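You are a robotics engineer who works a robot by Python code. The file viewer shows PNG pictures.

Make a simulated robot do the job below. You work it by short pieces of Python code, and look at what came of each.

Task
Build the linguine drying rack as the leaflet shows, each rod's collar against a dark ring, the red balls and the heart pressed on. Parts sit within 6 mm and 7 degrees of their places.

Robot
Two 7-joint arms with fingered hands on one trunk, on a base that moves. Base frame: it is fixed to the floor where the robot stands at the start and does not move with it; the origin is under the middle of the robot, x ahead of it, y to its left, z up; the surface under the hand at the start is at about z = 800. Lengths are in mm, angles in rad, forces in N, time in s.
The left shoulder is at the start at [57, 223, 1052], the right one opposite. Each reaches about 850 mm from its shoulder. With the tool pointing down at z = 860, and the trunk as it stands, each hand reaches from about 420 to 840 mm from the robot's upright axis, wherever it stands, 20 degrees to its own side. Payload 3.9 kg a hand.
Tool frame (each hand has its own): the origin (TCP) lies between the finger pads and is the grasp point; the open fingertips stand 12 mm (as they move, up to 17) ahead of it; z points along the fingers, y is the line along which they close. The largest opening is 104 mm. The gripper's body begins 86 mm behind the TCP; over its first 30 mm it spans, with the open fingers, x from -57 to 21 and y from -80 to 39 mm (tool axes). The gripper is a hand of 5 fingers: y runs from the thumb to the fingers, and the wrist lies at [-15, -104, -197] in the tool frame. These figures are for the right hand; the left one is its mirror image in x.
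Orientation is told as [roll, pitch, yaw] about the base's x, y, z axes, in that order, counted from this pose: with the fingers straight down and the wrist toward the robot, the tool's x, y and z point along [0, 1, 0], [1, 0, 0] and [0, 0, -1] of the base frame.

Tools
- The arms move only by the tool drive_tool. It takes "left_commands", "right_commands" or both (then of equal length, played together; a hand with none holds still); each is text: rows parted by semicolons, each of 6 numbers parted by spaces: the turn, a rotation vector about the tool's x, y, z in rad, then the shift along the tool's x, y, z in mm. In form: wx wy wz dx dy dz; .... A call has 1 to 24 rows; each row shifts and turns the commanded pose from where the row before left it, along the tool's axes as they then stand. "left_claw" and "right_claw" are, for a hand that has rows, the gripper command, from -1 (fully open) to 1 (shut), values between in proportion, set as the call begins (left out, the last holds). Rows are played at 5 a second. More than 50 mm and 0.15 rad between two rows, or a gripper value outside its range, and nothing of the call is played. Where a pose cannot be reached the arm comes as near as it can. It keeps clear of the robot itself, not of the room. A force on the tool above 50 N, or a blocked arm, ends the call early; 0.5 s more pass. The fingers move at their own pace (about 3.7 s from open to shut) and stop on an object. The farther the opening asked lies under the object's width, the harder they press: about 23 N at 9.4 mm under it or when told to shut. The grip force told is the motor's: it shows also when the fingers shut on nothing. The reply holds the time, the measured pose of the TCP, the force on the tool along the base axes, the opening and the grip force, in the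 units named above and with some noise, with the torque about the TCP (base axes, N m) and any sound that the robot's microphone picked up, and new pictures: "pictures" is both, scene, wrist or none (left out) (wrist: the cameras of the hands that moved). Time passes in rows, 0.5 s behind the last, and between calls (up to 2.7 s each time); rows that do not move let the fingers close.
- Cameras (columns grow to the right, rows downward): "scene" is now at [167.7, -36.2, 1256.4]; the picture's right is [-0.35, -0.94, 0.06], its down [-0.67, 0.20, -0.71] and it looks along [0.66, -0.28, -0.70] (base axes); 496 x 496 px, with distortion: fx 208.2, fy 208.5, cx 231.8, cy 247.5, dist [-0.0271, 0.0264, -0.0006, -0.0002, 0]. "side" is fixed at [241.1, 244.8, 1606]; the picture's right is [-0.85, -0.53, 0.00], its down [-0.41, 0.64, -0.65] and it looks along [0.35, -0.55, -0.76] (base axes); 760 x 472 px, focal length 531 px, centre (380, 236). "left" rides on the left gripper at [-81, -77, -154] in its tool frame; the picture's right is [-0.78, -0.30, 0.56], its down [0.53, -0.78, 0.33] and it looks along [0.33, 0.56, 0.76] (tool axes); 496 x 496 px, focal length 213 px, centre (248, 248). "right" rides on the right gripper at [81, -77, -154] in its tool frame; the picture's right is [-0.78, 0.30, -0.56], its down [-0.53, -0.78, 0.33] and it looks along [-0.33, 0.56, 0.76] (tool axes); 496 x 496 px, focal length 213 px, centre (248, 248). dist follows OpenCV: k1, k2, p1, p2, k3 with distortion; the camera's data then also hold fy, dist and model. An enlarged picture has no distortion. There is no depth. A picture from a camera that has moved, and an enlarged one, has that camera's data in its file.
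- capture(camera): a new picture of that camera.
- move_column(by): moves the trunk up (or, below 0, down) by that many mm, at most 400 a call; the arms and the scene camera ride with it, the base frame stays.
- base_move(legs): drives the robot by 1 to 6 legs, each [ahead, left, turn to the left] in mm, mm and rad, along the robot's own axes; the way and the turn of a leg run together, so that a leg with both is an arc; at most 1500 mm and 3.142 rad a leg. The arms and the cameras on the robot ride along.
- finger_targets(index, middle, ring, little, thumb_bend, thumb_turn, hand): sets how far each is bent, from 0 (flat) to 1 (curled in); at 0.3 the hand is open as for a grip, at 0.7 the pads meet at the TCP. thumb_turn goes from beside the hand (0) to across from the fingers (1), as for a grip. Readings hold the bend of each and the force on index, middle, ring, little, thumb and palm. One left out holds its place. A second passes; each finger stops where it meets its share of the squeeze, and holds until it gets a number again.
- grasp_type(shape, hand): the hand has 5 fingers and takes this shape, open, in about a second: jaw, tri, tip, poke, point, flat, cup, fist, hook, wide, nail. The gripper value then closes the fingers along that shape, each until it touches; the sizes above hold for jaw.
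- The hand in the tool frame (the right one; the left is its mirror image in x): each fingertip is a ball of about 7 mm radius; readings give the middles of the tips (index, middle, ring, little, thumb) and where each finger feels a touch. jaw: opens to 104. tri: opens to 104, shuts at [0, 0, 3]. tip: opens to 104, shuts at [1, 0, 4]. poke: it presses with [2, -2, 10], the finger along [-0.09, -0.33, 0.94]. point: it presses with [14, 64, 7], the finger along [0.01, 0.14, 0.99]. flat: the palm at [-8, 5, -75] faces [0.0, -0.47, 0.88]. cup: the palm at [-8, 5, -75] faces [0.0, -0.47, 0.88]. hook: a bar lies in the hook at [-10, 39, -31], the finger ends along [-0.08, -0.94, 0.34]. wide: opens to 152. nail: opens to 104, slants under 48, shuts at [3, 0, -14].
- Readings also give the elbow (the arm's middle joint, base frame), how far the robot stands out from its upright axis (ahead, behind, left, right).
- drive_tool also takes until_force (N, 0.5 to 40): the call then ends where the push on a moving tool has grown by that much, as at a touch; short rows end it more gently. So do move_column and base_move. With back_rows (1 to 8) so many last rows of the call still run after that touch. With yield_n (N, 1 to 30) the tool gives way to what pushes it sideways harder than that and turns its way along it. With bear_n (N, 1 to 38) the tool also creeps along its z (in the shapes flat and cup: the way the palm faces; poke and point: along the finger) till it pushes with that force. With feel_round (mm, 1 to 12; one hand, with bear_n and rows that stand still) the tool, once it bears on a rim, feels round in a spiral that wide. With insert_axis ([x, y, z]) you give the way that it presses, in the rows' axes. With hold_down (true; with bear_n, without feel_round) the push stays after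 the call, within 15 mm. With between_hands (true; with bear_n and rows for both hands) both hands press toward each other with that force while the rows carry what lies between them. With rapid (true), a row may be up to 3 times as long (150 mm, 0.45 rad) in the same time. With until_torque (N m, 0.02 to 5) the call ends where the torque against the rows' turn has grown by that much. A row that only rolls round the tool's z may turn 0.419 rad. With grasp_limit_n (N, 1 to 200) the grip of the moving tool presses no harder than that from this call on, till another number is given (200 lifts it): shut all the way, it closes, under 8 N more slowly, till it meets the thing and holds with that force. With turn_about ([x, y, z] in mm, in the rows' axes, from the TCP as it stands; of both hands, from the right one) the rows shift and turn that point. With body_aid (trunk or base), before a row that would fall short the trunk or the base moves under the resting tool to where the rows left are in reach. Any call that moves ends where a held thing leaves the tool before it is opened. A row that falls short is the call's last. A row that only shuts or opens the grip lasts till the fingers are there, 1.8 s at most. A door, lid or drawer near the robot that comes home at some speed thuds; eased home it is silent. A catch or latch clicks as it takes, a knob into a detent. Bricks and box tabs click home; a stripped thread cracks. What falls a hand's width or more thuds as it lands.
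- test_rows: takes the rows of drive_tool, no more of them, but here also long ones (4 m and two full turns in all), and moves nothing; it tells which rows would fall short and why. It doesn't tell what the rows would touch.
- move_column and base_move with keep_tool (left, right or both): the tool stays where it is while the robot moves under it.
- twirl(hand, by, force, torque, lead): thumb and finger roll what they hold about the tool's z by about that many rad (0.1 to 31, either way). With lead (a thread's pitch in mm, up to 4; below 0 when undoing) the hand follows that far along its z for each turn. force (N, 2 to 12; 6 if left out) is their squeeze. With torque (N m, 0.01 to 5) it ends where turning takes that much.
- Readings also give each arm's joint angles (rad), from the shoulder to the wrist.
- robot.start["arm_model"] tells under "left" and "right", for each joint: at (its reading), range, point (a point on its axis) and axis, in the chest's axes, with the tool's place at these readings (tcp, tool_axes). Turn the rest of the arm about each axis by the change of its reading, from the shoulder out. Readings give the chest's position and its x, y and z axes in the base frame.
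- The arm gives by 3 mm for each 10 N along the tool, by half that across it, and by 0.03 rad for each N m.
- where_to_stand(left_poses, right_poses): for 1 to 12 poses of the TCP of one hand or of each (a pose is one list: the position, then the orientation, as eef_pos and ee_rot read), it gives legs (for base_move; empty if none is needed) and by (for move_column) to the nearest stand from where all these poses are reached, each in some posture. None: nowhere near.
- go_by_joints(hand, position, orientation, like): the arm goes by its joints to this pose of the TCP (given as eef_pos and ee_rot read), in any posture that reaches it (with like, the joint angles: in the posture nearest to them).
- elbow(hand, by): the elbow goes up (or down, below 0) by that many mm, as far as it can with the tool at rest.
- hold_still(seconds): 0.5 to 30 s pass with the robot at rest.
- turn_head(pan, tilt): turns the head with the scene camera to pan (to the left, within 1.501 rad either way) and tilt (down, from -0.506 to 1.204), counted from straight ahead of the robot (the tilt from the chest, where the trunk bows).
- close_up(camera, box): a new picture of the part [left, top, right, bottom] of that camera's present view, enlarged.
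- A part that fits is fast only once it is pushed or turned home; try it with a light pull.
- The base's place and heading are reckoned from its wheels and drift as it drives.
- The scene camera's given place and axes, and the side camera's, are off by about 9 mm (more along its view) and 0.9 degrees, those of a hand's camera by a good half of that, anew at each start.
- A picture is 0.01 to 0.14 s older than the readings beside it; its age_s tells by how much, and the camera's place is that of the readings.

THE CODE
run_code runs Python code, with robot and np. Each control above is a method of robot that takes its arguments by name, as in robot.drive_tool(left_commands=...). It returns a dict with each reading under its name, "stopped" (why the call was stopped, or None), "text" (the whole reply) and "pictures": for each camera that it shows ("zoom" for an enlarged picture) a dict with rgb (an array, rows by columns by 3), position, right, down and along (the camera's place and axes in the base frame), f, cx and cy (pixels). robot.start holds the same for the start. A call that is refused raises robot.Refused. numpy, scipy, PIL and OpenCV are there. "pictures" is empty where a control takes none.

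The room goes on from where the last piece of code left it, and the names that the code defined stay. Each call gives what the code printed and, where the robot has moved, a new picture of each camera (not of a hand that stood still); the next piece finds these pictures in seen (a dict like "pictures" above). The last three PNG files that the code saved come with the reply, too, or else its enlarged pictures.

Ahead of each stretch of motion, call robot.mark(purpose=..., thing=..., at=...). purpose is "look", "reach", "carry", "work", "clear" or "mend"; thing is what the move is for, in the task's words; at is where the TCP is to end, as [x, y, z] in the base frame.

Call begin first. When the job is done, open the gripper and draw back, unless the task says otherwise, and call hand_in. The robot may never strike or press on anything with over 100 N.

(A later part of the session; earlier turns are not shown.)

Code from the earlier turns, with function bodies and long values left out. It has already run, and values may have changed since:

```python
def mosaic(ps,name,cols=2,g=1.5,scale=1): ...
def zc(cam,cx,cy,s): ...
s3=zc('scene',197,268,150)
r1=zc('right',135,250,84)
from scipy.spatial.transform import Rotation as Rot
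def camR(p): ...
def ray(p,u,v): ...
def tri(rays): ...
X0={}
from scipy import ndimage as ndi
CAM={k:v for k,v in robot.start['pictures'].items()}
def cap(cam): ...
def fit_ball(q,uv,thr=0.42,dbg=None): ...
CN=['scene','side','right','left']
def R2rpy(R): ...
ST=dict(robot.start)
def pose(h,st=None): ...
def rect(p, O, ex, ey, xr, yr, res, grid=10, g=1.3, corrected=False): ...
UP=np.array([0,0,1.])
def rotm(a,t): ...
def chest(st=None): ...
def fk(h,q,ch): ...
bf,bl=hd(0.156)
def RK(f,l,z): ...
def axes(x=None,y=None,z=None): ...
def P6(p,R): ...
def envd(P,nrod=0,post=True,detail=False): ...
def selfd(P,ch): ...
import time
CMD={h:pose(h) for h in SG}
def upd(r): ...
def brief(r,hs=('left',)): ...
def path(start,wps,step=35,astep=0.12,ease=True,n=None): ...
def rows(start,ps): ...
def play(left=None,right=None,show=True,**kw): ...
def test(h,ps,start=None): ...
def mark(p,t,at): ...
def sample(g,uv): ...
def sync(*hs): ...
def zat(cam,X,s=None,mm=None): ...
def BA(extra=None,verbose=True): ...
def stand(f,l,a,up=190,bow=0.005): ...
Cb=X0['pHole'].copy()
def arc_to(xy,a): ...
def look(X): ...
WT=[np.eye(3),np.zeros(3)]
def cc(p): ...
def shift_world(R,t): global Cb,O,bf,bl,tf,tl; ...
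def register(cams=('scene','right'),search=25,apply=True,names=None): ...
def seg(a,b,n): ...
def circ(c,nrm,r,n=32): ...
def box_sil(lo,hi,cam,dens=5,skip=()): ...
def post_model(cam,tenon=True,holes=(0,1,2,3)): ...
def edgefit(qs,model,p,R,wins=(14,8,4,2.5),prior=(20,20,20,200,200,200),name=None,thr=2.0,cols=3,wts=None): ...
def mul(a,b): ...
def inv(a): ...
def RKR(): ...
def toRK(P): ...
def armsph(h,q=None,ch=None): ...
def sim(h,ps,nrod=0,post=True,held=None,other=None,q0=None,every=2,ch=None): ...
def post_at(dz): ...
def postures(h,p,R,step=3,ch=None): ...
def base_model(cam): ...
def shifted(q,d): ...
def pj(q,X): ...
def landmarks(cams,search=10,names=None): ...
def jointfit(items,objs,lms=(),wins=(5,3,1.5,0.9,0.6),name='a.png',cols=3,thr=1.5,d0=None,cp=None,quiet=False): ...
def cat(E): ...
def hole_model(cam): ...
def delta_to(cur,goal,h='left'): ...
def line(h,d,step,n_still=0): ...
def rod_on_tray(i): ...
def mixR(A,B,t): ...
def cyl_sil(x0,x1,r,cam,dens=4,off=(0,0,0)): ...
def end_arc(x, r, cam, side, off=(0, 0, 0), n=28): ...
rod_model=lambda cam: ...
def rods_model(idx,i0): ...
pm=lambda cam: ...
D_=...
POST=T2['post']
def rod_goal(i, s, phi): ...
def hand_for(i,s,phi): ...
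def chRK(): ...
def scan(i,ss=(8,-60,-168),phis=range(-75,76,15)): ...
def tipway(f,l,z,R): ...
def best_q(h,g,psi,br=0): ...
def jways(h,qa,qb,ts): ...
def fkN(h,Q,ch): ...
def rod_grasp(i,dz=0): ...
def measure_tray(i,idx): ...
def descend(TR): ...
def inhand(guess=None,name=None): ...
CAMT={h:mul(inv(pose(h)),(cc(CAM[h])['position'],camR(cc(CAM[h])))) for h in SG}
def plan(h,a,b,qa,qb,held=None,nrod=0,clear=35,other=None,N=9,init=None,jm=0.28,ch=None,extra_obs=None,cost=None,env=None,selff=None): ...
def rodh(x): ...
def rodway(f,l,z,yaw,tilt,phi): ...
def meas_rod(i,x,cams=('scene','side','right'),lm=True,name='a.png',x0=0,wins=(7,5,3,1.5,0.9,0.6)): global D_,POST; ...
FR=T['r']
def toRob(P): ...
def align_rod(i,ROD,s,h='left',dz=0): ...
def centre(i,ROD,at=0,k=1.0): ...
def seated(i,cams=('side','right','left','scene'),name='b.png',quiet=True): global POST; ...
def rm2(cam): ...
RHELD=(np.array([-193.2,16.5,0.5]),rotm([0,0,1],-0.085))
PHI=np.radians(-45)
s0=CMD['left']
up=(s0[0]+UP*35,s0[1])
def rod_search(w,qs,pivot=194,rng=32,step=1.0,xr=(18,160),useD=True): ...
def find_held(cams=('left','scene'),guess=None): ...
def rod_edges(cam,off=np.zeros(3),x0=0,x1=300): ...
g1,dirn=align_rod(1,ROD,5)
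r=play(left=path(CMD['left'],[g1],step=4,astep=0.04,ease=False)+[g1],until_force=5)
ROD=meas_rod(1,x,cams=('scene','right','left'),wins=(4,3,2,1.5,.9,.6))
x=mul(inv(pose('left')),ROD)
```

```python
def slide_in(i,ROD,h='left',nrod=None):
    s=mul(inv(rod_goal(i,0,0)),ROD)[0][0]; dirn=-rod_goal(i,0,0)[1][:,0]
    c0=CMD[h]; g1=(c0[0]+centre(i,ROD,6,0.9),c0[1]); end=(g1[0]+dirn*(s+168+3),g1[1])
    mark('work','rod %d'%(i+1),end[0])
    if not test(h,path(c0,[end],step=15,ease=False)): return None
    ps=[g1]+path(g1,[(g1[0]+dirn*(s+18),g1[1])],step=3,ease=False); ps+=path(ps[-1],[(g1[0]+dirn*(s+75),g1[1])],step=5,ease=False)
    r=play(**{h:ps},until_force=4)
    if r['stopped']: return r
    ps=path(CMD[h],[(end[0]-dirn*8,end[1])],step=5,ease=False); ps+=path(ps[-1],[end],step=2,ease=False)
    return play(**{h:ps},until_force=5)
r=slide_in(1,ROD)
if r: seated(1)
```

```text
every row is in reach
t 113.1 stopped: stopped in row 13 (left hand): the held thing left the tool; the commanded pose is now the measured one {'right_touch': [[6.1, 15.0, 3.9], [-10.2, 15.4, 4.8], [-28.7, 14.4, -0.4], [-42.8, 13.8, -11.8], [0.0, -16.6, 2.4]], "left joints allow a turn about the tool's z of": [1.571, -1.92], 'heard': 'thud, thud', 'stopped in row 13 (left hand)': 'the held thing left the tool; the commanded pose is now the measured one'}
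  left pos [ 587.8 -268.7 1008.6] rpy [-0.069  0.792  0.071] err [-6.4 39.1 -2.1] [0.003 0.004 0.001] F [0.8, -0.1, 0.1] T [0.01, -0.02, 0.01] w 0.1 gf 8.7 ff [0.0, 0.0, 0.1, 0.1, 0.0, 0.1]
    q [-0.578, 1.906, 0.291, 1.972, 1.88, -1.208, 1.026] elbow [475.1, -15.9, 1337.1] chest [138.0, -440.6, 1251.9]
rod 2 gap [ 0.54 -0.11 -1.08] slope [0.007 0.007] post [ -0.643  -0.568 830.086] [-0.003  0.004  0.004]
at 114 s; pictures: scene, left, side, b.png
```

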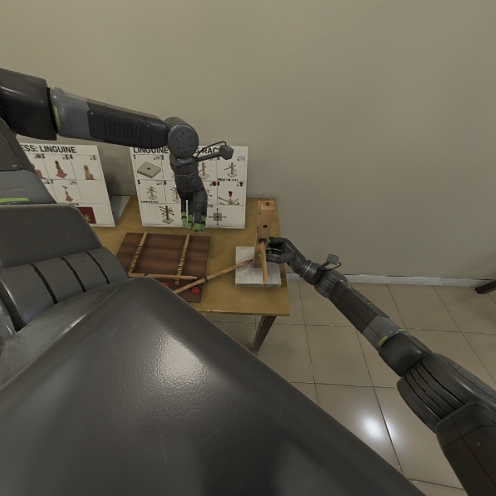

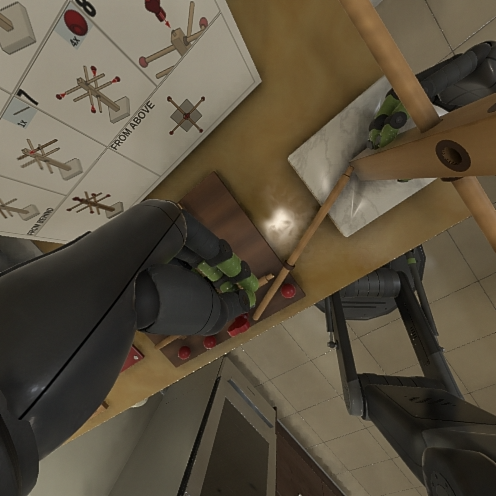

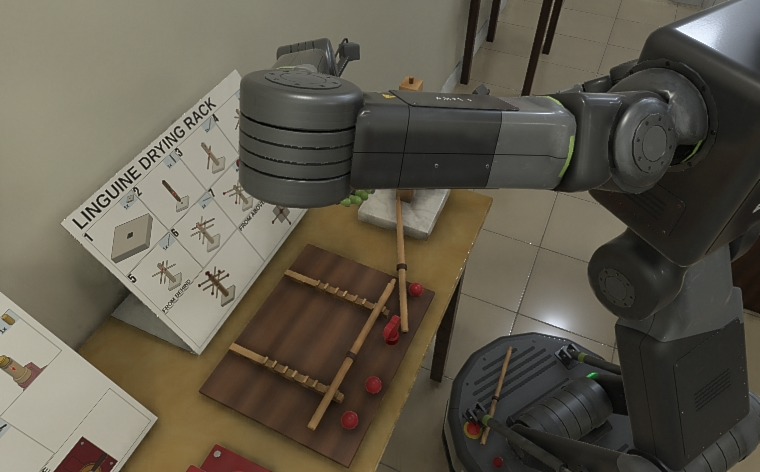

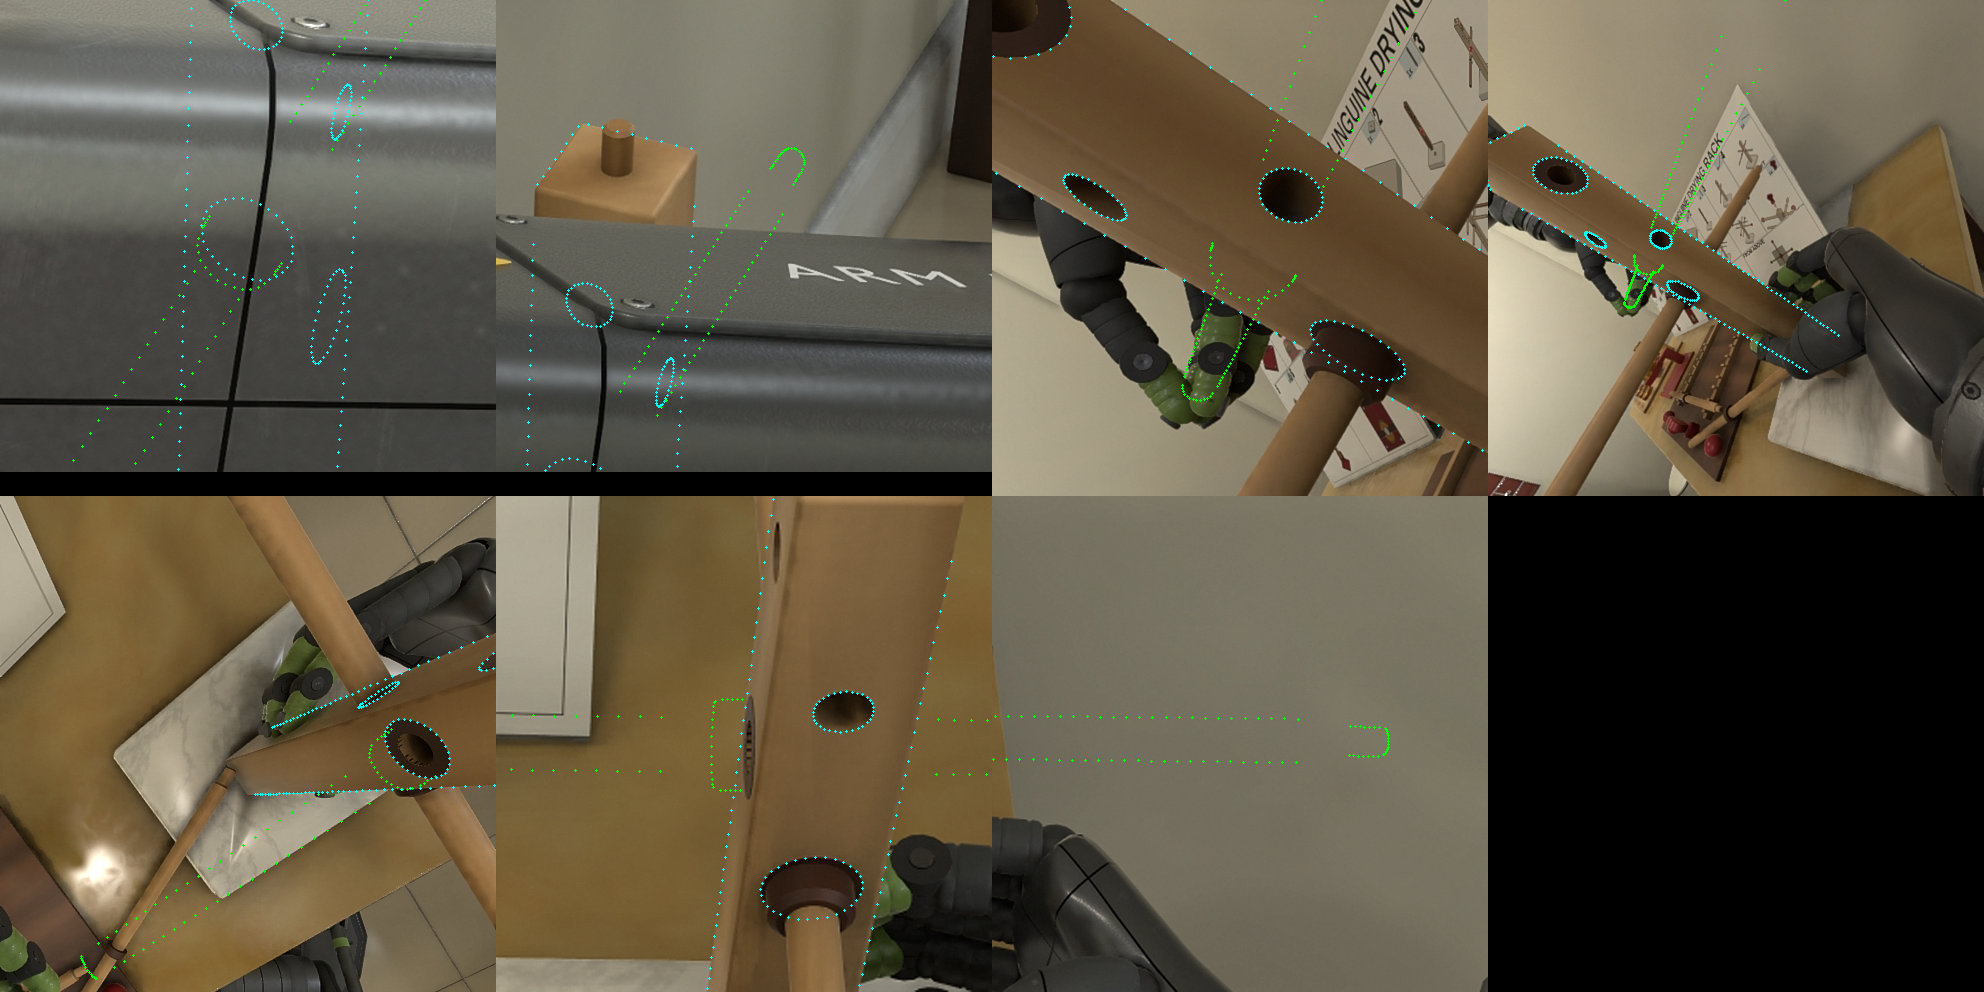

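```python
for c in CN: cap(c)
q1=zc('side',490,420,105); q2=zc('side',400,270,170); q3=zc('scene',215,272,100); q4=zc('left',385,300,130)
mosaic([q1,q2,q3,q4],'a.png',g=1.6)
```

```text
at 114 s; pictures: a.png
```

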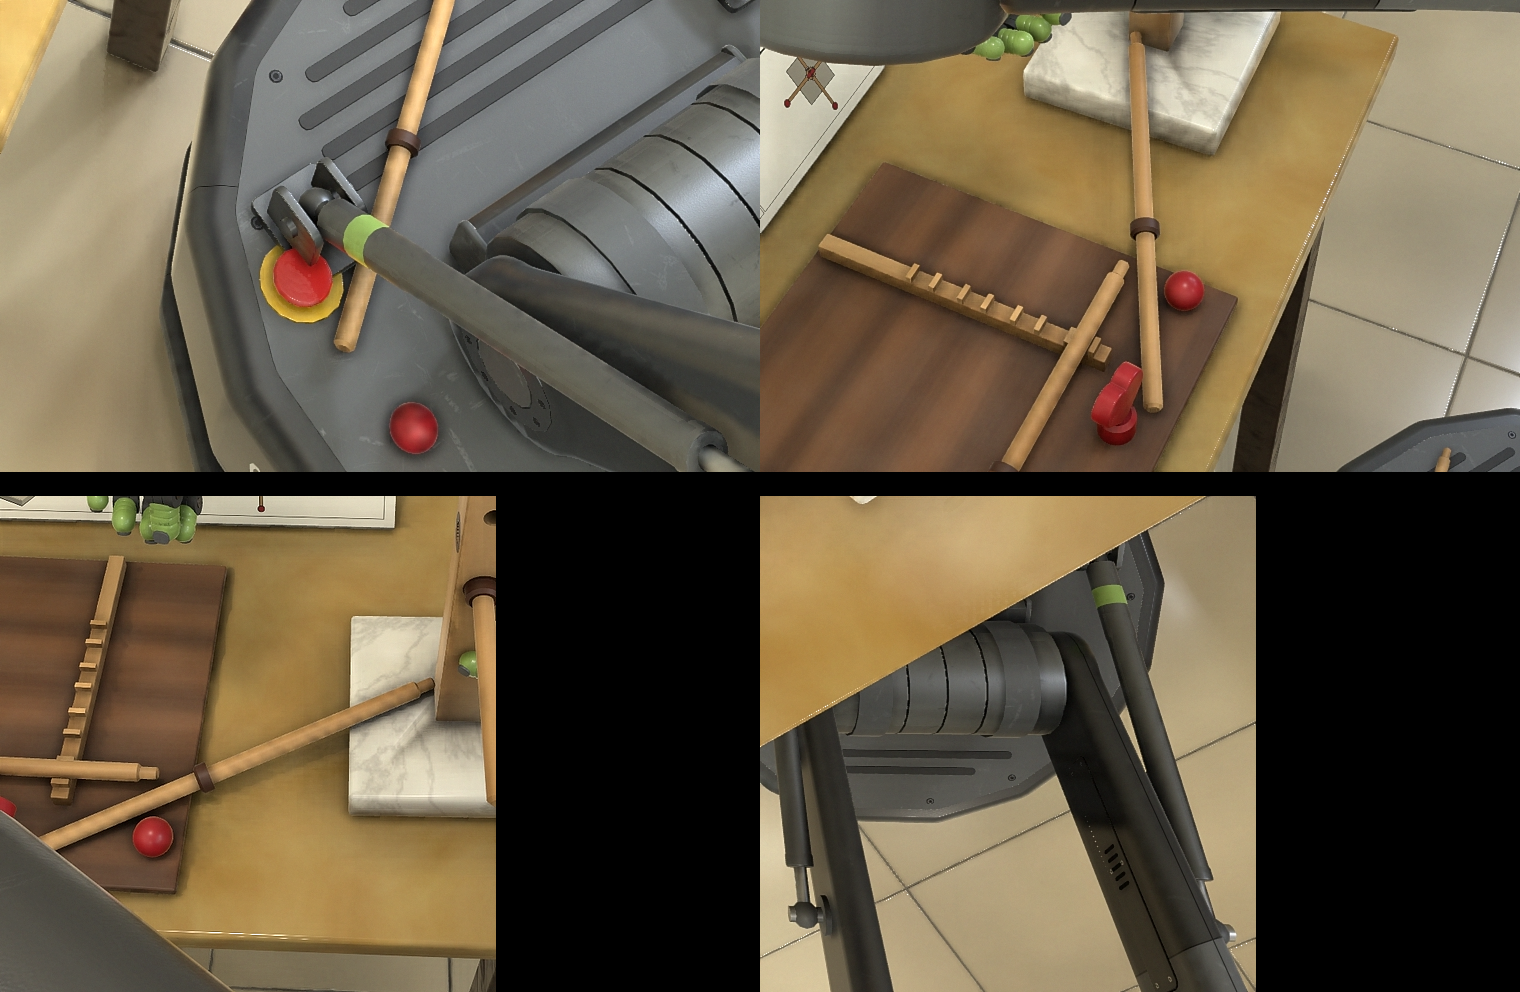

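```python
q1['cam']='side'; ax,ang,c,w,sd_=fit_ball(q1,np.array([414,428.])); qc=cc(q1); BD=qc['position']+camR(qc)@ax*12.6/np.sin(ang); print('ball on deck',toRob(BD),sd_)
o,d=qc['position'],camR(qc)@ax; print([toRob(o+d*(z-o[2])/d[2]) for z in (250,255,260)])
def frRob(p): x_,y_,h=ST['robot x, y, heading']; return rotm([0,0,1],h)@np.asarray(p,float)+[x_,y_,0]
def RRob(): return rotm([0,0,1],ST['robot x, y, heading'][2])
gp=FR[0]+FR[1][:,0]*125; ex=FR[1][:,0]*[1,1,0]; ex/=np.linalg.norm(ex)
for h,g in [('left',(gp,axes(x=ex,z=-UP))),('right',(gp,axes(x=ex,z=-UP))),('left',(gp,axes(x=-ex,z=-UP))),('right',(gp,axes(x=-ex,z=-UP))),
            ('left',(frRob([-30,190,258]),RRob()@axes(y=[0,-1,0],z=-UP))),('left',(frRob([-30,190,258]),RRob()@axes(y=[1,0,0],z=[0,-0.7,-0.7]))),('left',(frRob([200,330,8]),RRob()@axes(y=[1,0,0],z=-UP)))]:
    print(h,toRob(g[0])); print('  ',robot.where_to_stand(**{h+'_poses':[P6(*g)]})['text'].replace('\n',' '))
    print('  ',robot.test_rows(**{h+'_commands':rows(pose(h),[g])})['text'].split('\n')[0])
```

```text
ball on deck [ -6.005 155.223 176.516] 0.3114031871821297
[array([-17.44 , 180.906, 250.   ]), array([-18.218, 182.654, 255.   ]), array([-18.996, 184.401, 260.   ])]
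left [137.855  43.987 250.589]
   legs: [[-75.0, -150.0, 0.0]] by: -300.0
   left hand would fall short: row 1 (row 1: joint 1, 2 at its end (1 is at the shoulder); short by 639.0 mm and 0.611 rad; no clear posture reaches the last pose from here; it does with the base -200.0 mm ahead and 0.0 to the left and the trunk moved by -300.0; with body_aid the robot looks for a place from which the rows are in reach)
right [137.855  43.987 250.589]
   legs: [[-150.0, 150.0, 0.0]] by: -300.0
   right hand would fall short: row 1 (row 1: the arm would meet the robot's body; short by 345.0 mm and 0.75 rad; no clear posture reaches the last pose from here; it does with the base -141.0 mm ahead and 141.0 to the left and the trunk moved by -300.0; with body_aid the robot looks for a place from which the rows are in reach)
left [137.855  43.987 250.589]
   legs: [[0.0, -225.0, 0.0]] by: -300.0
   left hand would fall short: row 1 (row 1: joint 1 at its end (1 is at the shoulder); short by 651.0 mm and 2.391 rad; no clear posture reaches the last pose from here; it does with the base -212.0 mm ahead and -212.0 to the left and the trunk moved by -300.0; with body_aid the robot looks for a place from which the rows are in reach)
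right [137.855  43.987 250.589]
   legs: [[-150.0, 225.0, 0.0], [0.0, 0.0, 0.262]] by: -300.0
   right hand would fall short: row 1 (row 1: the arm is stretched; short by 684.0 mm and 2.95 rad; no clear posture reaches the last pose from here; it does with the base -212.0 mm ahead and 212.0 to the left and the trunk moved by -300.0; with body_aid the robot looks for a place from which the rows are in reach)
left [-30. 190. 258.]
   legs: [[-150.0, -75.0, 0.0]] by: -300.0
   left hand would fall short: row 1 (row 1: joint 1 at its end (1 is at the shoulder); short by 626.0 mm and 1.641 rad; no clear posture reaches the last pose from here; it does with the base 0.0 mm ahead and -100.0 to the left and the trunk moved by -300.0; with body_aid the robot looks for a place from which the rows are in reach)
left [-30. 190. 258.]
   legs: [[-300.0, 75.0, 0.0]] by: -300.0
   left hand would fall short: row 1 (row 1: joint 1 at its end (1 is at the shoulder); short by 621.0 mm and 0.768 rad; no clear posture reaches the last pose from here; it does with the base -300.0 mm ahead and 0.0 to the left and the trunk moved by -300.0; with body_aid the robot looks for a place from which the rows are in reach)
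left [200. 330.   8.]
   legs: None by: None
   left hand would fall short: row 1 (row 1: joint 1 at its end (1 is at the shoulder); short by 813.0 mm and 0.768 rad; no clear posture reaches the last pose from here; with body_aid the robot looks for a place from which the rows are in reach)
at 114 s; pictures: scene, side
```

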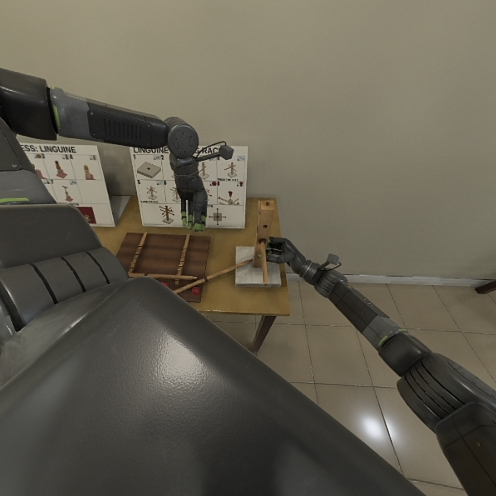

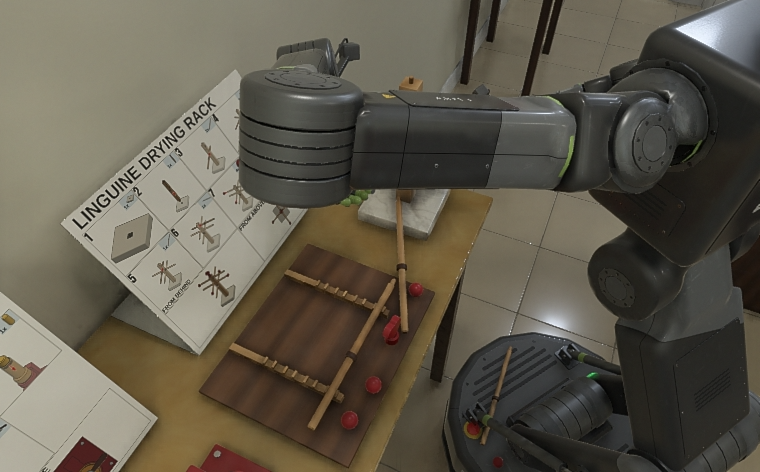

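```python
def wts(h,p,R):
    r=robot.where_to_stand(**{h+'_poses':[P6(frRob(p),RRob()@R)]}); return r.get('legs'),r.get('by')
t0=time.time()
Rv=axes(y=[1,0,0],z=-UP)
exr=ex@RRob()
for name,h,xy,R in [('rod L','left',(138,44),axes(x=exr,z=-UP)@rotm([1,0,0],0.3)),('front L','left',(170,120),Rv@rotm([1,0,0],0.4))]:
    for z in (255,265,275,290,310,340):
        print(name,z,wts(h,[*xy,z],R),round(time.time()-t0,1))
for z in (10,25,40,60,90):
    print('floor',z,wts('left',[200,330,z],Rv@rotm([1,0,0],0.49)),round(time.time()-t0,1))
```

```text
rod L 255 ([[-150.0, 0.0, 0.0]], -300.0) 0.2
rod L 265 ([[-150.0, 0.0, 0.0]], -300.0) 0.4
rod L 275 ([], -300.0) 0.6
rod L 290 ([], -300.0) 0.8
rod L 310 ([], -300.0) 1.0
rod L 340 ([], -300.0) 1.2
front L 255 ([[-75.0, -75.0, 0.0]], -300.0) 1.5
front L 265 ([[-75.0, 0.0, 0.0]], -300.0) 1.7
front L 275 ([], -300.0) 1.9
front L 290 ([], -300.0) 2.1
front L 310 ([], -300.0) 2.3
front L 340 ([], -200.0) 2.5
floor 10 (None, None) 2.7
floor 25 (None, None) 2.8
floor 40 (None, None) 3.0
floor 60 (None, None) 3.2
floor 90 (None, None) 3.4
at 114 s; pictures: scene, side
```

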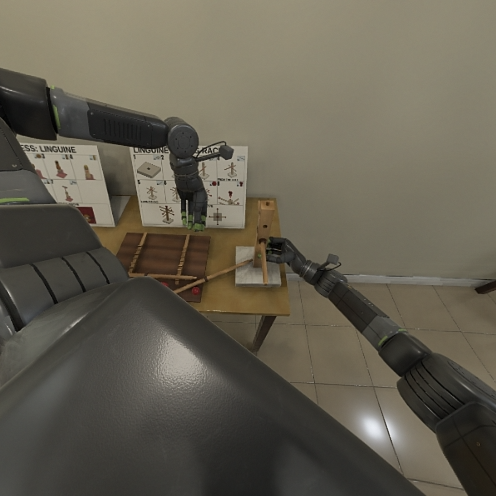

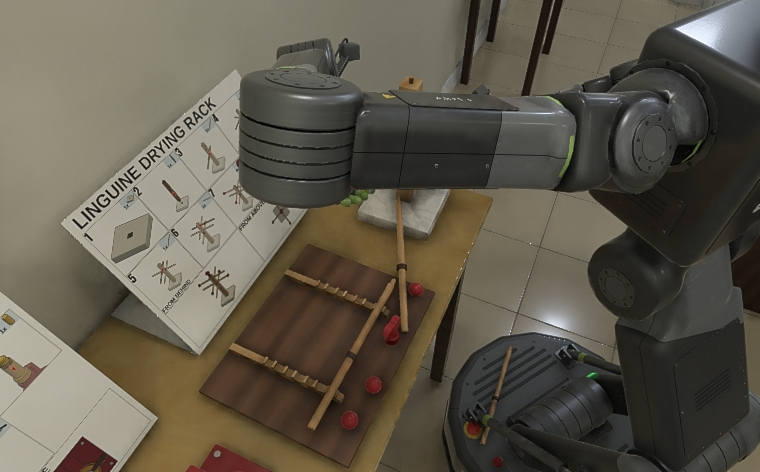

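```python
def lowest(h,xy,R,lo=225,hi=400):
    if wts(h,[*xy,hi],R)[0]!=[]: return None
    while hi-lo>1:
        m=(lo+hi)/2
        if wts(h,[*xy,m],R)[0]==[]: hi=m
        else: lo=m
    return round(hi,1),wts(h,[*xy,hi],R)[1]
for a in (-0.3,-0.15,0,0.15,0.3,0.5,0.7):
    print('tilt x',a,lowest('left',(150,20),Rv@rotm([1,0,0],a)),'tilt y',lowest('left',(150,20),Rv@rotm([0,1,0],a)))
for xy in [(110,0),(200,0),(230,0),(260,0),(290,0),(200,330)]: print(xy,lowest('left',xy,Rv@rotm([1,0,0],0.2),lo=50))
print(ST['left_fingertips'],ST['right_fingertips'])
for a in (0,0.3,0.5): print('right tilt x',a,lowest('right',(150,-20),Rv@rotm([1,0,0],a)))
```

```text
tilt x -0.3 None tilt y (268.8, -300.0)
tilt x -0.15 (270.1, -300.0) tilt y (266.0, -300.0)
tilt x 0 (264.6, -300.0) tilt y (264.6, -300.0)
tilt x 0.15 (265.3, -300.0) tilt y (266.0, -300.0)
tilt x 0.3 (266.0, -300.0) tilt y (279.7, -300.0)
tilt x 0.5 (266.0, -300.0) tilt y (315.2, -300.0)
tilt x 0.7 (267.4, -300.0) tilt y None
(110, 0) (266.0, -300.0)
(200, 0) (266.0, -300.0)
(230, 0) (265.3, -300.0)
(260, 0) (265.3, -300.0)
(290, 0) (246.9, -300.0)
(200, 330) (205.2, -300.0)
[[-6.3, 3.8, 4.0], [10.8, 3.8, 4.0], [27.4, 3.5, 0.4], [42.9, 5.4, -11.8], [1.4, -5.3, 3.6]] [[5.3, 19.0, 4.3], [-11.4, 19.4, 3.7], [-26.6, 20.2, -0.1], [-43.2, 19.1, -12.0], [0.2, -22.1, 3.3]]
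right tilt x 0 (265.3, -300.0)
right tilt x 0.3 (270.8, -300.0)
right tilt x 0.5 (272.9, -300.0)
at 114 s; pictures: scene, side
```

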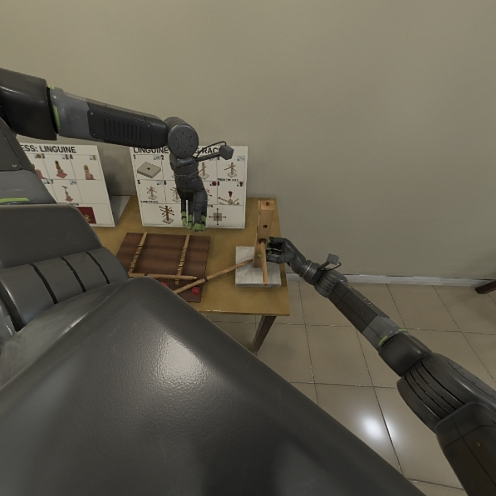

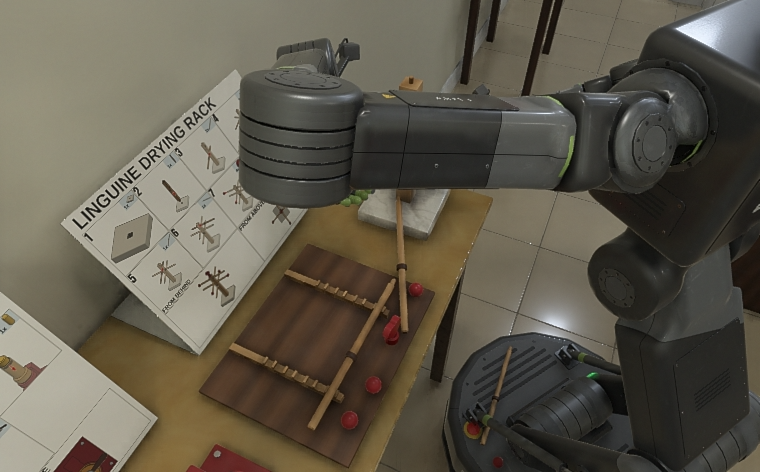

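```python
q2['cam']='side';q3['cam']='scene'
tipL=tri([ray(cc(q2),1135-760,33),ray(shifted(cc(q3),D_['scene']),433,683-496)])[0]; colL=tri([ray(cc(q2),1145-760,228),ray(shifted(cc(q3),D_['scene']),204,777-496)])[0]
e=(colL-tipL)/np.linalg.norm(colL-tipL); w=(colL-172*e,axes(x=e,y=np.cross(-UP,e)/np.linalg.norm(np.cross(-UP,e))))
def ball_model(cam,r=12.6):
    L=np.linalg.norm(cam); return circ(cam*r*r/L/L,cam/L,r*np.sqrt(1-r*r/L/L),40)
items=[(zat(c,w[0]+e*160,mm=330),{'rod':rod_model,'b4':ball_model,'post':pm}) for c in ('side','scene','left','right')]
T,D=jointfit(items,{'rod':w+((6,6,6,.1,30,30),),'b4':(X0['ball4'],np.eye(3),(5,5,1,.1,.1,.1)),'post':POST+((.5,.5,.5,1,1,2),)},landmarks(['scene','left']),d0=D_,cols=2)
LR=T['rod']; print('tip',toRK(LR[0]),'tail',toRK(LR[0]+300*LR[1][:,0]),'grip',toRK(LR[0]+128*LR[1][:,0]))
for n,P in (('ball4',T['b4'][0]),('rod0 tip',rod_on_tray(0)[0])): print(n,(P-LR[0])@LR[1])
```

```text
rod [ 0.64 -0.26  0.79  0.   -9.51  1.64] sd [0.21 0.26 0.39 0.1  1.33 0.69]
b4 [-0.22  0.13  0.3   0.   -0.   -0.  ] sd [0.23 0.25 0.35 0.1  0.1  0.1 ]
post [ 0.34 -0.12 -0.46  0.32 -0.32 -0.48] sd [0.3  0.25 0.39 0.92 0.95 1.86]
{'left': [-0.6, -1.0, -1.2, 3.9, -2.8, 0.9], 'right': [-6.4, -1.3, -0.0, -2.1, 5.8, 9.2], 'scene': [-2.3, 0.2, -1.4, -0.6, 1.9, 3.1], 'side': [-0.2, 0.2, -0.2, 0.2, 0.3, -0.4]}
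tip [  9.867  15.414 840.225] tail [-113.377  287.824  815.65 ] grip [-42.717 131.642 829.739]
ball4 [216.612 -23.573   2.571]
rod0 tip [199.472  13.817  -3.712]
at 114 s; pictures: a.png
```

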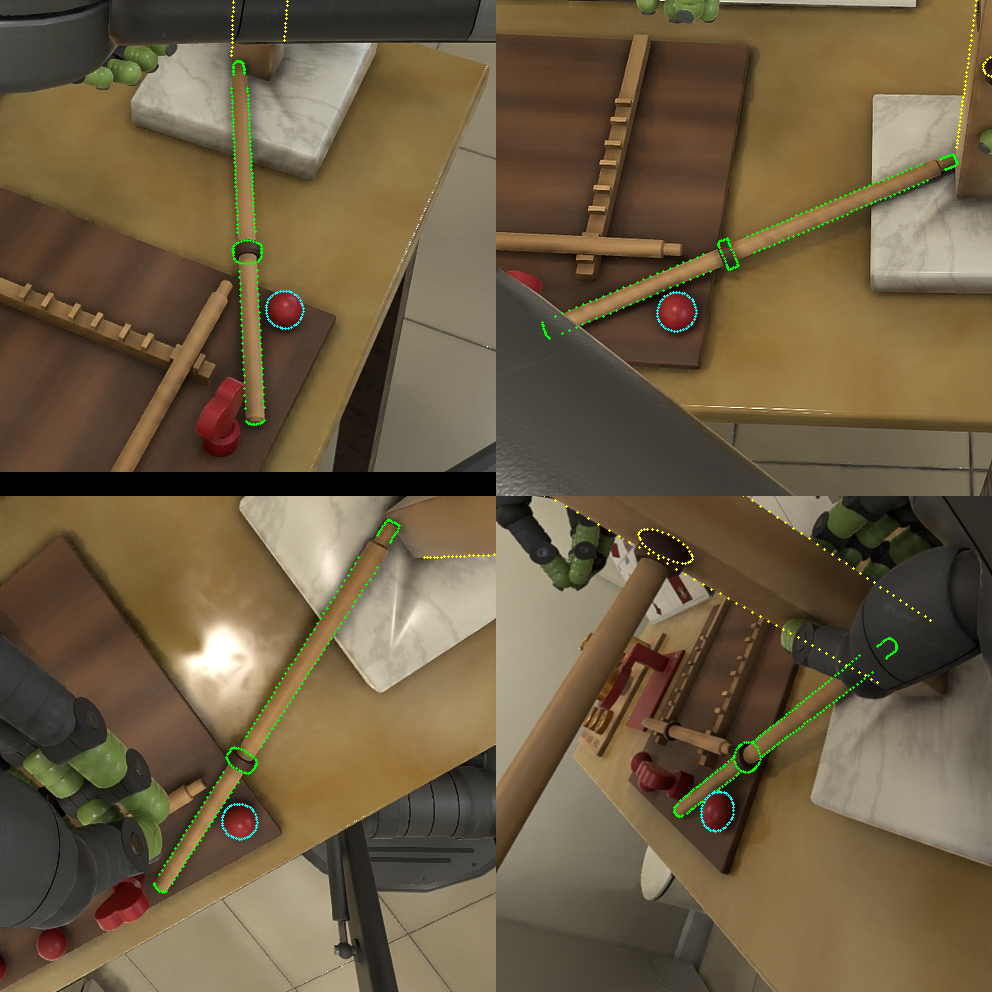

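```python
Hg=RK(-98,303,808)
qs=[zat('side',Hg+UP*30,mm=90),zat('left',Hg+UP*30,mm=90),zat('right',Hg+UP*30,mm=90)]
def old(q):
    q=cc(q); q=dict(q); q['position']=WT[0]@q['position']+WT[1]
    for k in('right','down','along'): q[k]=WT[0]@q[k]
    return q
O_=RK(0,0,0)
ims=[rect(q,O_+UP*z,-bl,bf,(-340,-260),(-135,-65),0.2,corrected=True) for z in (808,860) for q in (cc(qs[0]),old(r1),old(s3))]
ims+=[rect(q,RK(-104,0,0),-bl,UP,(-340,-260),(805,875),0.2,corrected=True) for q in (shifted(cc(qs[1]),D['left']),old(r1),old(s3))]
mosaic(ims,'a.png',cols=3,g=1)
```

```text
at 114 s; pictures: a.png
```

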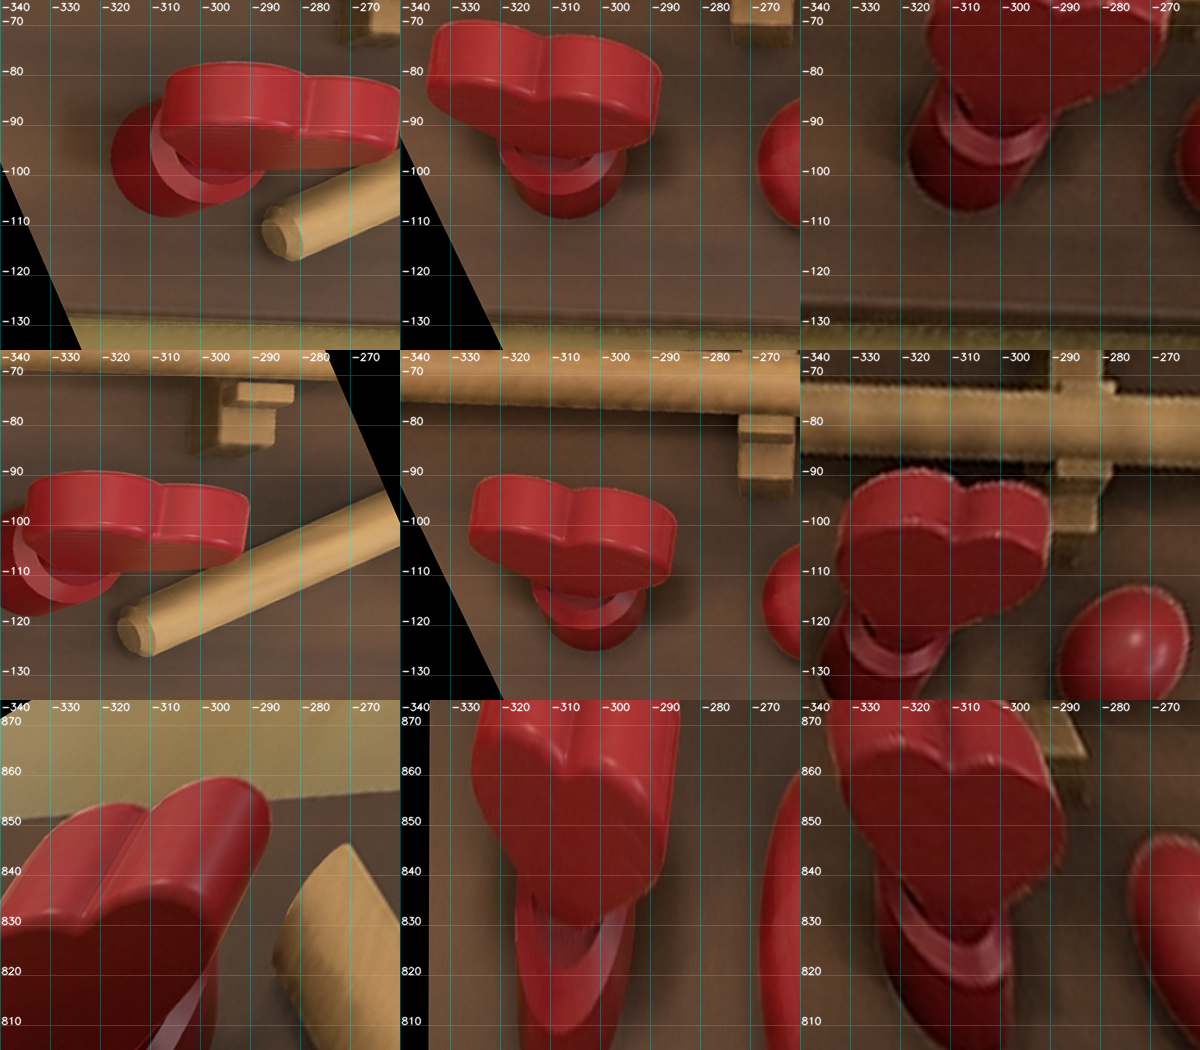

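```python
def held_pose(s,yaw=0.065,z=2.0):
    R=rotm([0,0,1],-yaw); return np.array([0,-0.8,z])-s*R[:,0],R
RP=held_pose(128); LRg=(LR[0],LR[1]@rotm([1,0,0],np.radians(18))); gg=mul(LRg,inv(RP)); g=(gg[0]-gg[1][:,2]*38,gg[1])
sync('left'); s0=CMD['left']
pl=path(s0,[((s0[0]+g[0])/2+bl*12,mixR(s0[1],g[1],0.55)),g],step=28,astep=0.11)
ql=sim('left',pl+[gg],nrod=1,every=1); postures('left',*gg)
if test('left',pl+[gg]):
    mark('mend','rod 2',gg[0]); r=play(left=pl+[pl[-1]],left_claw=0.55)
    for c in CN: cap(c)
    m=lambda cam:rod_edges(cam,x1=115)
    qs=[zat('left',LR[0]+LR[1][:,0]*60,mm=150),zat('left',LR[0]+LR[1][:,0]*220,mm=190)]
    T,D=jointfit([(qs[0],{'rod':m}),(qs[1],{'rod':lambda cam:rod_edges(cam,x0=160),'b4':ball_model})],{'rod':LR+((.3,.3,.4,.1,1,1),),'b4':(X0['ball4'],np.eye(3),(.3,.3,.4,.1,.1,.1))},landmarks(['left']),cols=2)
    def true_hand(h,d):
        c=shifted(cc(CAM[h]),d); return mul((c['position'],camR(c)),inv(CAMT[h]))
    TH=true_hand('left',D['left']); x=mul(inv(TH),LR); print('by camera',x[0]+128*x[1][:,0],x[1][:,0]); x=mul(inv(pose('left')),LR); print('by pose',x[0]+128*x[1][:,0],x[1][:,0])
```

```text
0 [  0. 178. 999.] [-0.57  1.9   0.26  2.01  1.82 -1.16  1.1 ] m0.50  [(87, 'post', 22), (99, 'self', 0), (144, 'tray', 7)]
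1 [ -5. 177. 979.] [-0.55  1.88  0.2   2.09  1.67 -1.09  1.28] m0.42  [(75, 'post', 22), (99, 'self', 0), (125, 'tray', 7)]
2 [-10. 174. 958.] [-0.57  1.88  0.15  2.17  1.49 -1.01  1.49] m0.34  [(65, 'post', 22), (99, 'self', 0), (104, 'tray', 7)]
3 [-15. 171. 936.] [-0.66  1.91  0.15  2.23  1.29 -0.95  1.74] m0.28  [(57, 'post', 22), (83, 'tray', 7), (99, 'self', 0)]
4 [-21. 163. 912.] [-0.83  1.96  0.21  2.28  1.05 -0.92  2.04] m0.23  [(49, 'post', 22), (61, 'tray', 8), (95, 'table', 7)]
5 [-27. 152. 889.] [-1.03  2.04  0.32  2.31  0.84 -0.96  2.34] m0.12  [(38, 'post', 22), (39, 'tray', 8), (72, 'table', 7)]
6 [-30. 144. 874.] [-1.11  2.17  0.29  2.31  0.72 -0.95  2.6 ] m0.04  [(27, 'tray', 8), (31, 'post', 22), (57, 'table', 7)]
7 [-32. 140. 867.] [-1.11  2.33  0.21  2.31  0.65 -0.9   2.81] m0.04  [(24, 'tray', 8), (29, 'post', 22), (50, 'table', 7)]
8 [-41. 132. 831.] [-1.11  2.48  0.11  2.27  0.6  -0.75  2.96] m0.04 FAIL [(15, 'tray', 9), (27, 'post', 22), (39, 'table', 7)]
-30 [-0.01 -0.46  0.54  2.24 -0.4  -1.6   0.24] -0.06 | [ 2.74  1.6  -2.9 ] -0.06 [-378.  120.  954.]
-12 [-0.13 -0.22  0.34  2.24 -0.26 -1.69  0.52] 0.18 | [ 2.88  1.69 -2.62] -0.02 [-367.  202.  931.]
6 [-0.2   0.05  0.18  2.24 -0.1  -1.75  0.81] 0.26 | [ 3.04  1.75 -2.33] -0.18 [-337.  282.  927.]
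24 [-0.23  0.32  0.02  2.24  0.07 -1.75  1.11] 0.26 | [-3.07  1.75 -2.04] -0.21 [-293.  354.  944.]
42 [-0.21  0.59 -0.14  2.24  0.23 -1.71  1.4 ] 0.27 | [-2.91  1.71 -1.74] -0.05 [-238.  409.  979.]
60 [-0.12  0.85 -0.36  2.24  0.37 -1.62  1.68] 0.27 | [-2.77  1.62 -1.46] 0.09 [-178.  443. 1029.]
78 [ 0.13  1.09 -0.72  2.24  0.49 -1.5   1.94] 0.27 | [-2.65  1.5  -1.2 ] 0.21 [-118.  452. 1090.]
96 [ 0.73  1.22 -1.43  2.24  0.57 -1.35  2.2 ] 0.27 | [-2.58  1.35 -0.94] 0.27 [ -64.  436. 1155.]
114 [ 1.43  1.14 -2.25  2.24  0.61 -1.19  2.45] 0.27 | [-2.54  1.19 -0.69] 0.27 [ -22.  395. 1217.]
132 [ 1.77  0.93 -2.69  2.24  0.6  -1.02  2.72] -0.13 | [-2.54  1.02 -0.42] -0.13 [   4.  334. 1272.]
150 [ 1.89  0.67 -2.94  2.24  0.54 -0.86  3.03] -0.38 | [-2.61  0.86 -0.11] -0.38 [  12.  259. 1313.]
left hand would fall short: row 9 (row 9: joint 1, 7 at its end (1 is at the shoulder); short by 20.0 mm and 0.0 rad; another posture of the arm reaches the last pose; with body_aid the robot looks for a place from which the rows are in reach)
at 114 s; pictures: scene, side
```

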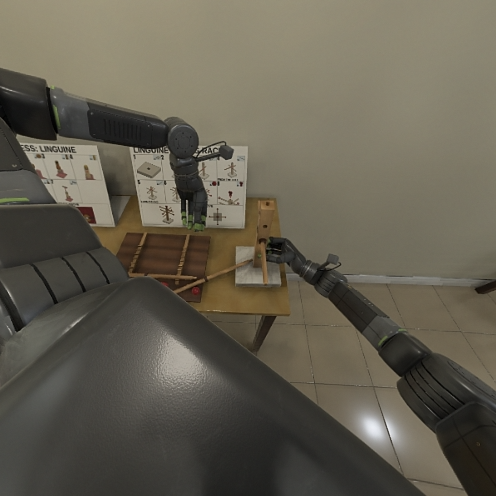

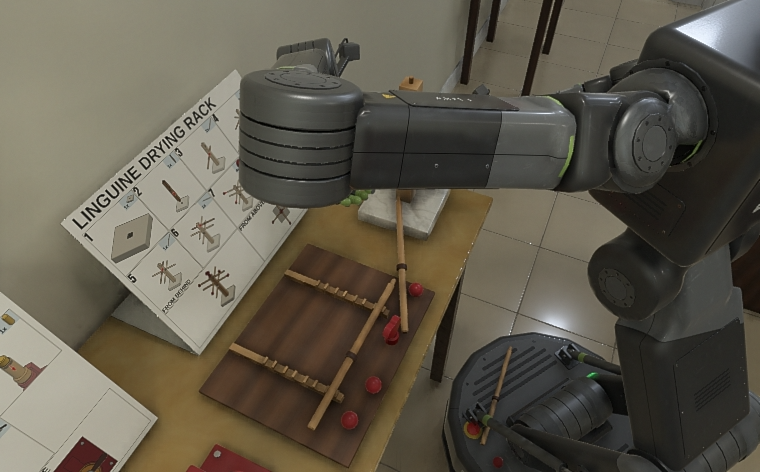

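```python
def true_hand(h,d):
    c=shifted(cc(CAM[h]),d); return mul((c['position'],camR(c)),inv(CAMT[h]))
mark('mend','rod 2',gg[0])
r=upd(robot.elbow(hand='left',by=-150)); brief(r)
ql=sim('left',pl+[gg],nrod=1,every=2)
if test('left',pl+[gg]):
    r=play(left=pl+[pl[-1]],left_claw=0.55)
    for c in CN: cap(c)
    m=lambda cam:rod_edges(cam,x1=115)
    qs=[zat('left',LR[0]+LR[1][:,0]*60,mm=150),zat('left',LR[0]+LR[1][:,0]*220,mm=190)]
    T,D=jointfit([(qs[0],{'rod':m}),(qs[1],{'rod':lambda cam:rod_edges(cam,x0=160),'b4':ball_model})],{'rod':LR+((.3,.3,.4,.1,1,1),),'b4':(X0['ball4'],np.eye(3),(.3,.3,.4,.1,.1,.1))},landmarks(['left']),cols=2)
    TH=true_hand('left',D['left']); x=mul(inv(TH),LR); print('by camera',x[0]+128*x[1][:,0],x[1][:,0]); x=mul(inv(pose('left')),LR); print('by pose',x[0]+128*x[1][:,0],x[1][:,0])
```

```text
t 115.2 stopped: None {'left hand out of reach, approached as far as the arm can': 'row 1', 'right_touch': [[6.0, 14.8, 3.7], [-10.5, 13.8, 4.0], [-28.9, 14.4, 0.4], [-42.8, 14.0, -12.6], [-0.3, -16.9, 2.9]]}
  left pos [ 587.7 -268.4 1008.4] rpy [-0.068  0.792  0.073] err [-0.1  0.3 -0.2] [0.001 0.    0.001] F [-0.1, 0.1, -0.1] T [-0.02, 0.0, 0.01] w 0.1 gf 3.2 ff [0.0, 0.1, 0.0, 0.0, 0.1, 0.1]
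    q [-1.136, 1.723, 1.002, 1.972, 1.726, -1.44, 1.084] elbow [467.3, 3.2, 1270.2] chest [138.1, -440.5, 1252.0]
0 [  0. 178. 999.] [-1.08  1.72  0.91  2.01  1.68 -1.39  1.15] m0.07  [(87, 'post', 22), (99, 'self', 0), (144, 'tray', 7)]
2 [-10. 174. 958.] [-1.01  1.68  0.72  2.17  1.4  -1.24  1.45] m0.14  [(65, 'post', 22), (99, 'self', 0), (104, 'tray', 7)]
4 [-21. 163. 912.] [-1.05  1.79  0.53  2.28  1.04 -1.1   1.93] m0.10  [(49, 'post', 22), (61, 'tray', 8), (94, 'table', 7)]
6 [-30. 144. 874.] [-1.11  2.17  0.29  2.31  0.72 -0.95  2.6 ] m0.04  [(27, 'tray', 8), (31, 'post', 22), (57, 'table', 7)]
8 [-41. 132. 831.] [-1.11  2.48  0.11  2.27  0.6  -0.75  2.96] m0.04 FAIL [(15, 'tray', 9), (27, 'post', 22), (39, 'table', 7)]
left hand would fall short: row 9 (row 9: joint 1, 7 at its end (1 is at the shoulder); short by 20.0 mm and 0.0 rad; another posture of the arm reaches the last pose; with body_aid the robot looks for a place from which the rows are in reach)
at 115 s; pictures: scene, side
```

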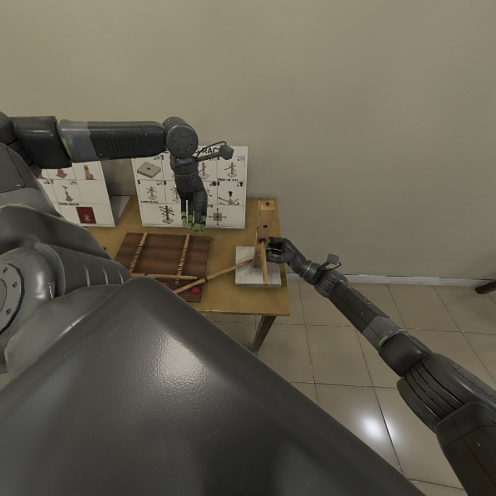

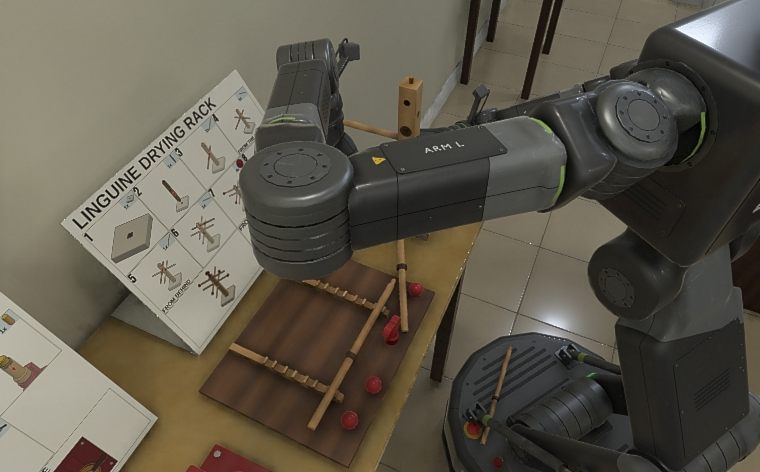

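```python
def simq(h,qa,qb,nrod=0,held=None,n=10,ch=None):
    ch=ch or chest(); other=armsph('left' if h=='right' else 'right')
    for t in np.linspace(0,1,n+1):
        q=np.array(qa)+(np.array(qb)-qa)*t; S=armsph(h,q,ch); p,R=fk(h,q,ch)[:2]
        if held is not None: S=np.r_[S,np.c_[p+held[:,:3]@R.T,held[:,3]]]
        D={k:v-S[:,3] for k,v in envd(toRK(S[:,:3]),nrod,True,True).items()}
        D['other']=(np.linalg.norm(S[:,None,:3]-other[:,:3],axis=-1)-other[:,3]).min(1)-S[:,3]; D['self']=selfd(S[:,:3],ch)-S[:,3]; D['self'][0]=99
        print('%.1f'%t,toRK(p).round(0),sorted([(int(v.min()),k,int(v.argmin())) for k,v in D.items()])[:3])
g=(gg[0]-gg[1][:,2]*50+bl*15,gg[1]); qb=best_q('left',g,68); print(qb); simq('left',ST['left_joint angles'],qb,1)
```

```text
[-0.15   1.004 -0.227  2.335  0.552 -1.642  1.701]
0.0 [   2.  180. 1011.] [(95, 'post', 22), (99, 'self', 0), (151, 'rod1', 11)]
0.1 [  7. 211. 994.] [(99, 'self', 0), (103, 'post', 22), (140, 'tray', 6)]
0.2 [  9. 236. 977.] [(99, 'self', 0), (113, 'post', 22), (123, 'tray', 6)]
0.3 [  7. 254. 960.] [(99, 'self', 0), (105, 'tray', 6), (121, 'post', 22)]
0.4 [  3. 265. 942.] [(88, 'tray', 6), (99, 'self', 0), (106, 'heart', 10)]
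0.5 [ -2. 267. 924.] [(71, 'tray', 6), (90, 'heart', 10), (99, 'self', 0)]
0.6 [ -8. 260. 908.] [(55, 'tray', 6), (77, 'heart', 10), (90, 'table', 6)]
0.7 [-13. 245. 894.] [(41, 'tray', 6), (70, 'heart', 10), (76, 'table', 6)]
0.8 [-19. 223. 884.] [(32, 'tray', 6), (67, 'table', 6), (69, 'heart', 9)]
0.9 [-23. 193. 879.] [(27, 'tray', 7), (62, 'table', 7), (68, 'post', 22)]
1.0 [-28. 157. 879.] [(28, 'tray', 8), (45, 'post', 22), (62, 'table', 7)]
at 115 s; pictures: none, as the robot has not moved
```

```python
def gbj(h,g,like):
    r=upd(robot.go_by_joints(hand=h,position=[float(v) for v in g[0]],orientation=[float(v) for v in R2rpy(g[1])],like=[float(v) for v in like])); CMD[h]=g; brief(r,(h,))
    if r['stopped']: sync(h)
    return r
r=gbj('left',g,qb)
for c in CN: cap(c)
m=lambda cam:rod_edges(cam,x1=125)
qs=[zat('left',LR[0]+LR[1][:,0]*60,mm=200),zat('left',LR[0]+LR[1][:,0]*220,mm=190),zat('left',Cb+UP*90,mm=260)]
T,D=jointfit([(qs[0],{'rod':m,'post':pm}),(qs[1],{'rod':lambda cam:rod_edges(cam,x0=160),'b4':ball_model}),(qs[2],{'post':pm})],{'rod':LR+((.3,.3,.4,.1,1,1),),'b4':(X0['ball4'],np.eye(3),(.3,.3,.4,.1,.1,.1)),'post':POST+((.4,.4,.4,1,1,2),)},landmarks(['left']),cols=3)
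TH=true_hand('left',D['left']); x=mul(inv(TH),LR); print('by camera',x[0]+128*x[1][:,0],x[1][:,0]); x=mul(inv(pose('left')),LR); print('by pose',x[0]+128*x[1][:,0],x[1][:,0])
```

```text
t 120.0 stopped: None {'right_touch': [[6.4, 15.3, 3.8], [-11.1, 15.0, 4.0], [-28.2, 14.2, 0.3], [-42.6, 14.0, -12.4], [0.2, -16.2, 2.9]]}
  left pos [ 561.  -294.4  878.4] rpy [-0.108  0.306  0.491] err [ 1.2  0.2 -0.4] [-0.001 -0.001  0.001] F [1.0, 0.3, -0.7] T [0.01, -0.03, 0.0] w 0.1 gf 3.1 ff [0.1, 0.0, 0.1, 0.0, 0.0, 0.0]
    q [-0.168, 0.979, -0.199, 2.34, 0.538, -1.658, 1.679] elbow [376.7, -10.5, 1066.4] chest [137.6, -440.7, 1252.0]
rod [ 0.2   0.13 -0.03 -0.   -0.26 -0.39] sd [0.18 0.19 0.3  0.1  0.89 0.65]
b4 [-0.08  0.03  0.22  0.    0.    0.  ] sd [0.23 0.23 0.35 0.1  0.1  0.1 ]
post [ 0.06  0.03 -0.    0.05 -0.09 -0.  ] sd [0.26 0.33 0.4  0.98 0.96 1.99]
{'left': [1.4, -0.5, 0.4, 1.1, -2.5, -1.5]}
by camera [-12.46   -5.461  54.467] [ 0.998 -0.065  0.001]
by pose [-13.461  -6.716  54.924] [ 0.998 -0.064 -0.001]
at 123 s; pictures: scene, left, side, a.png
```

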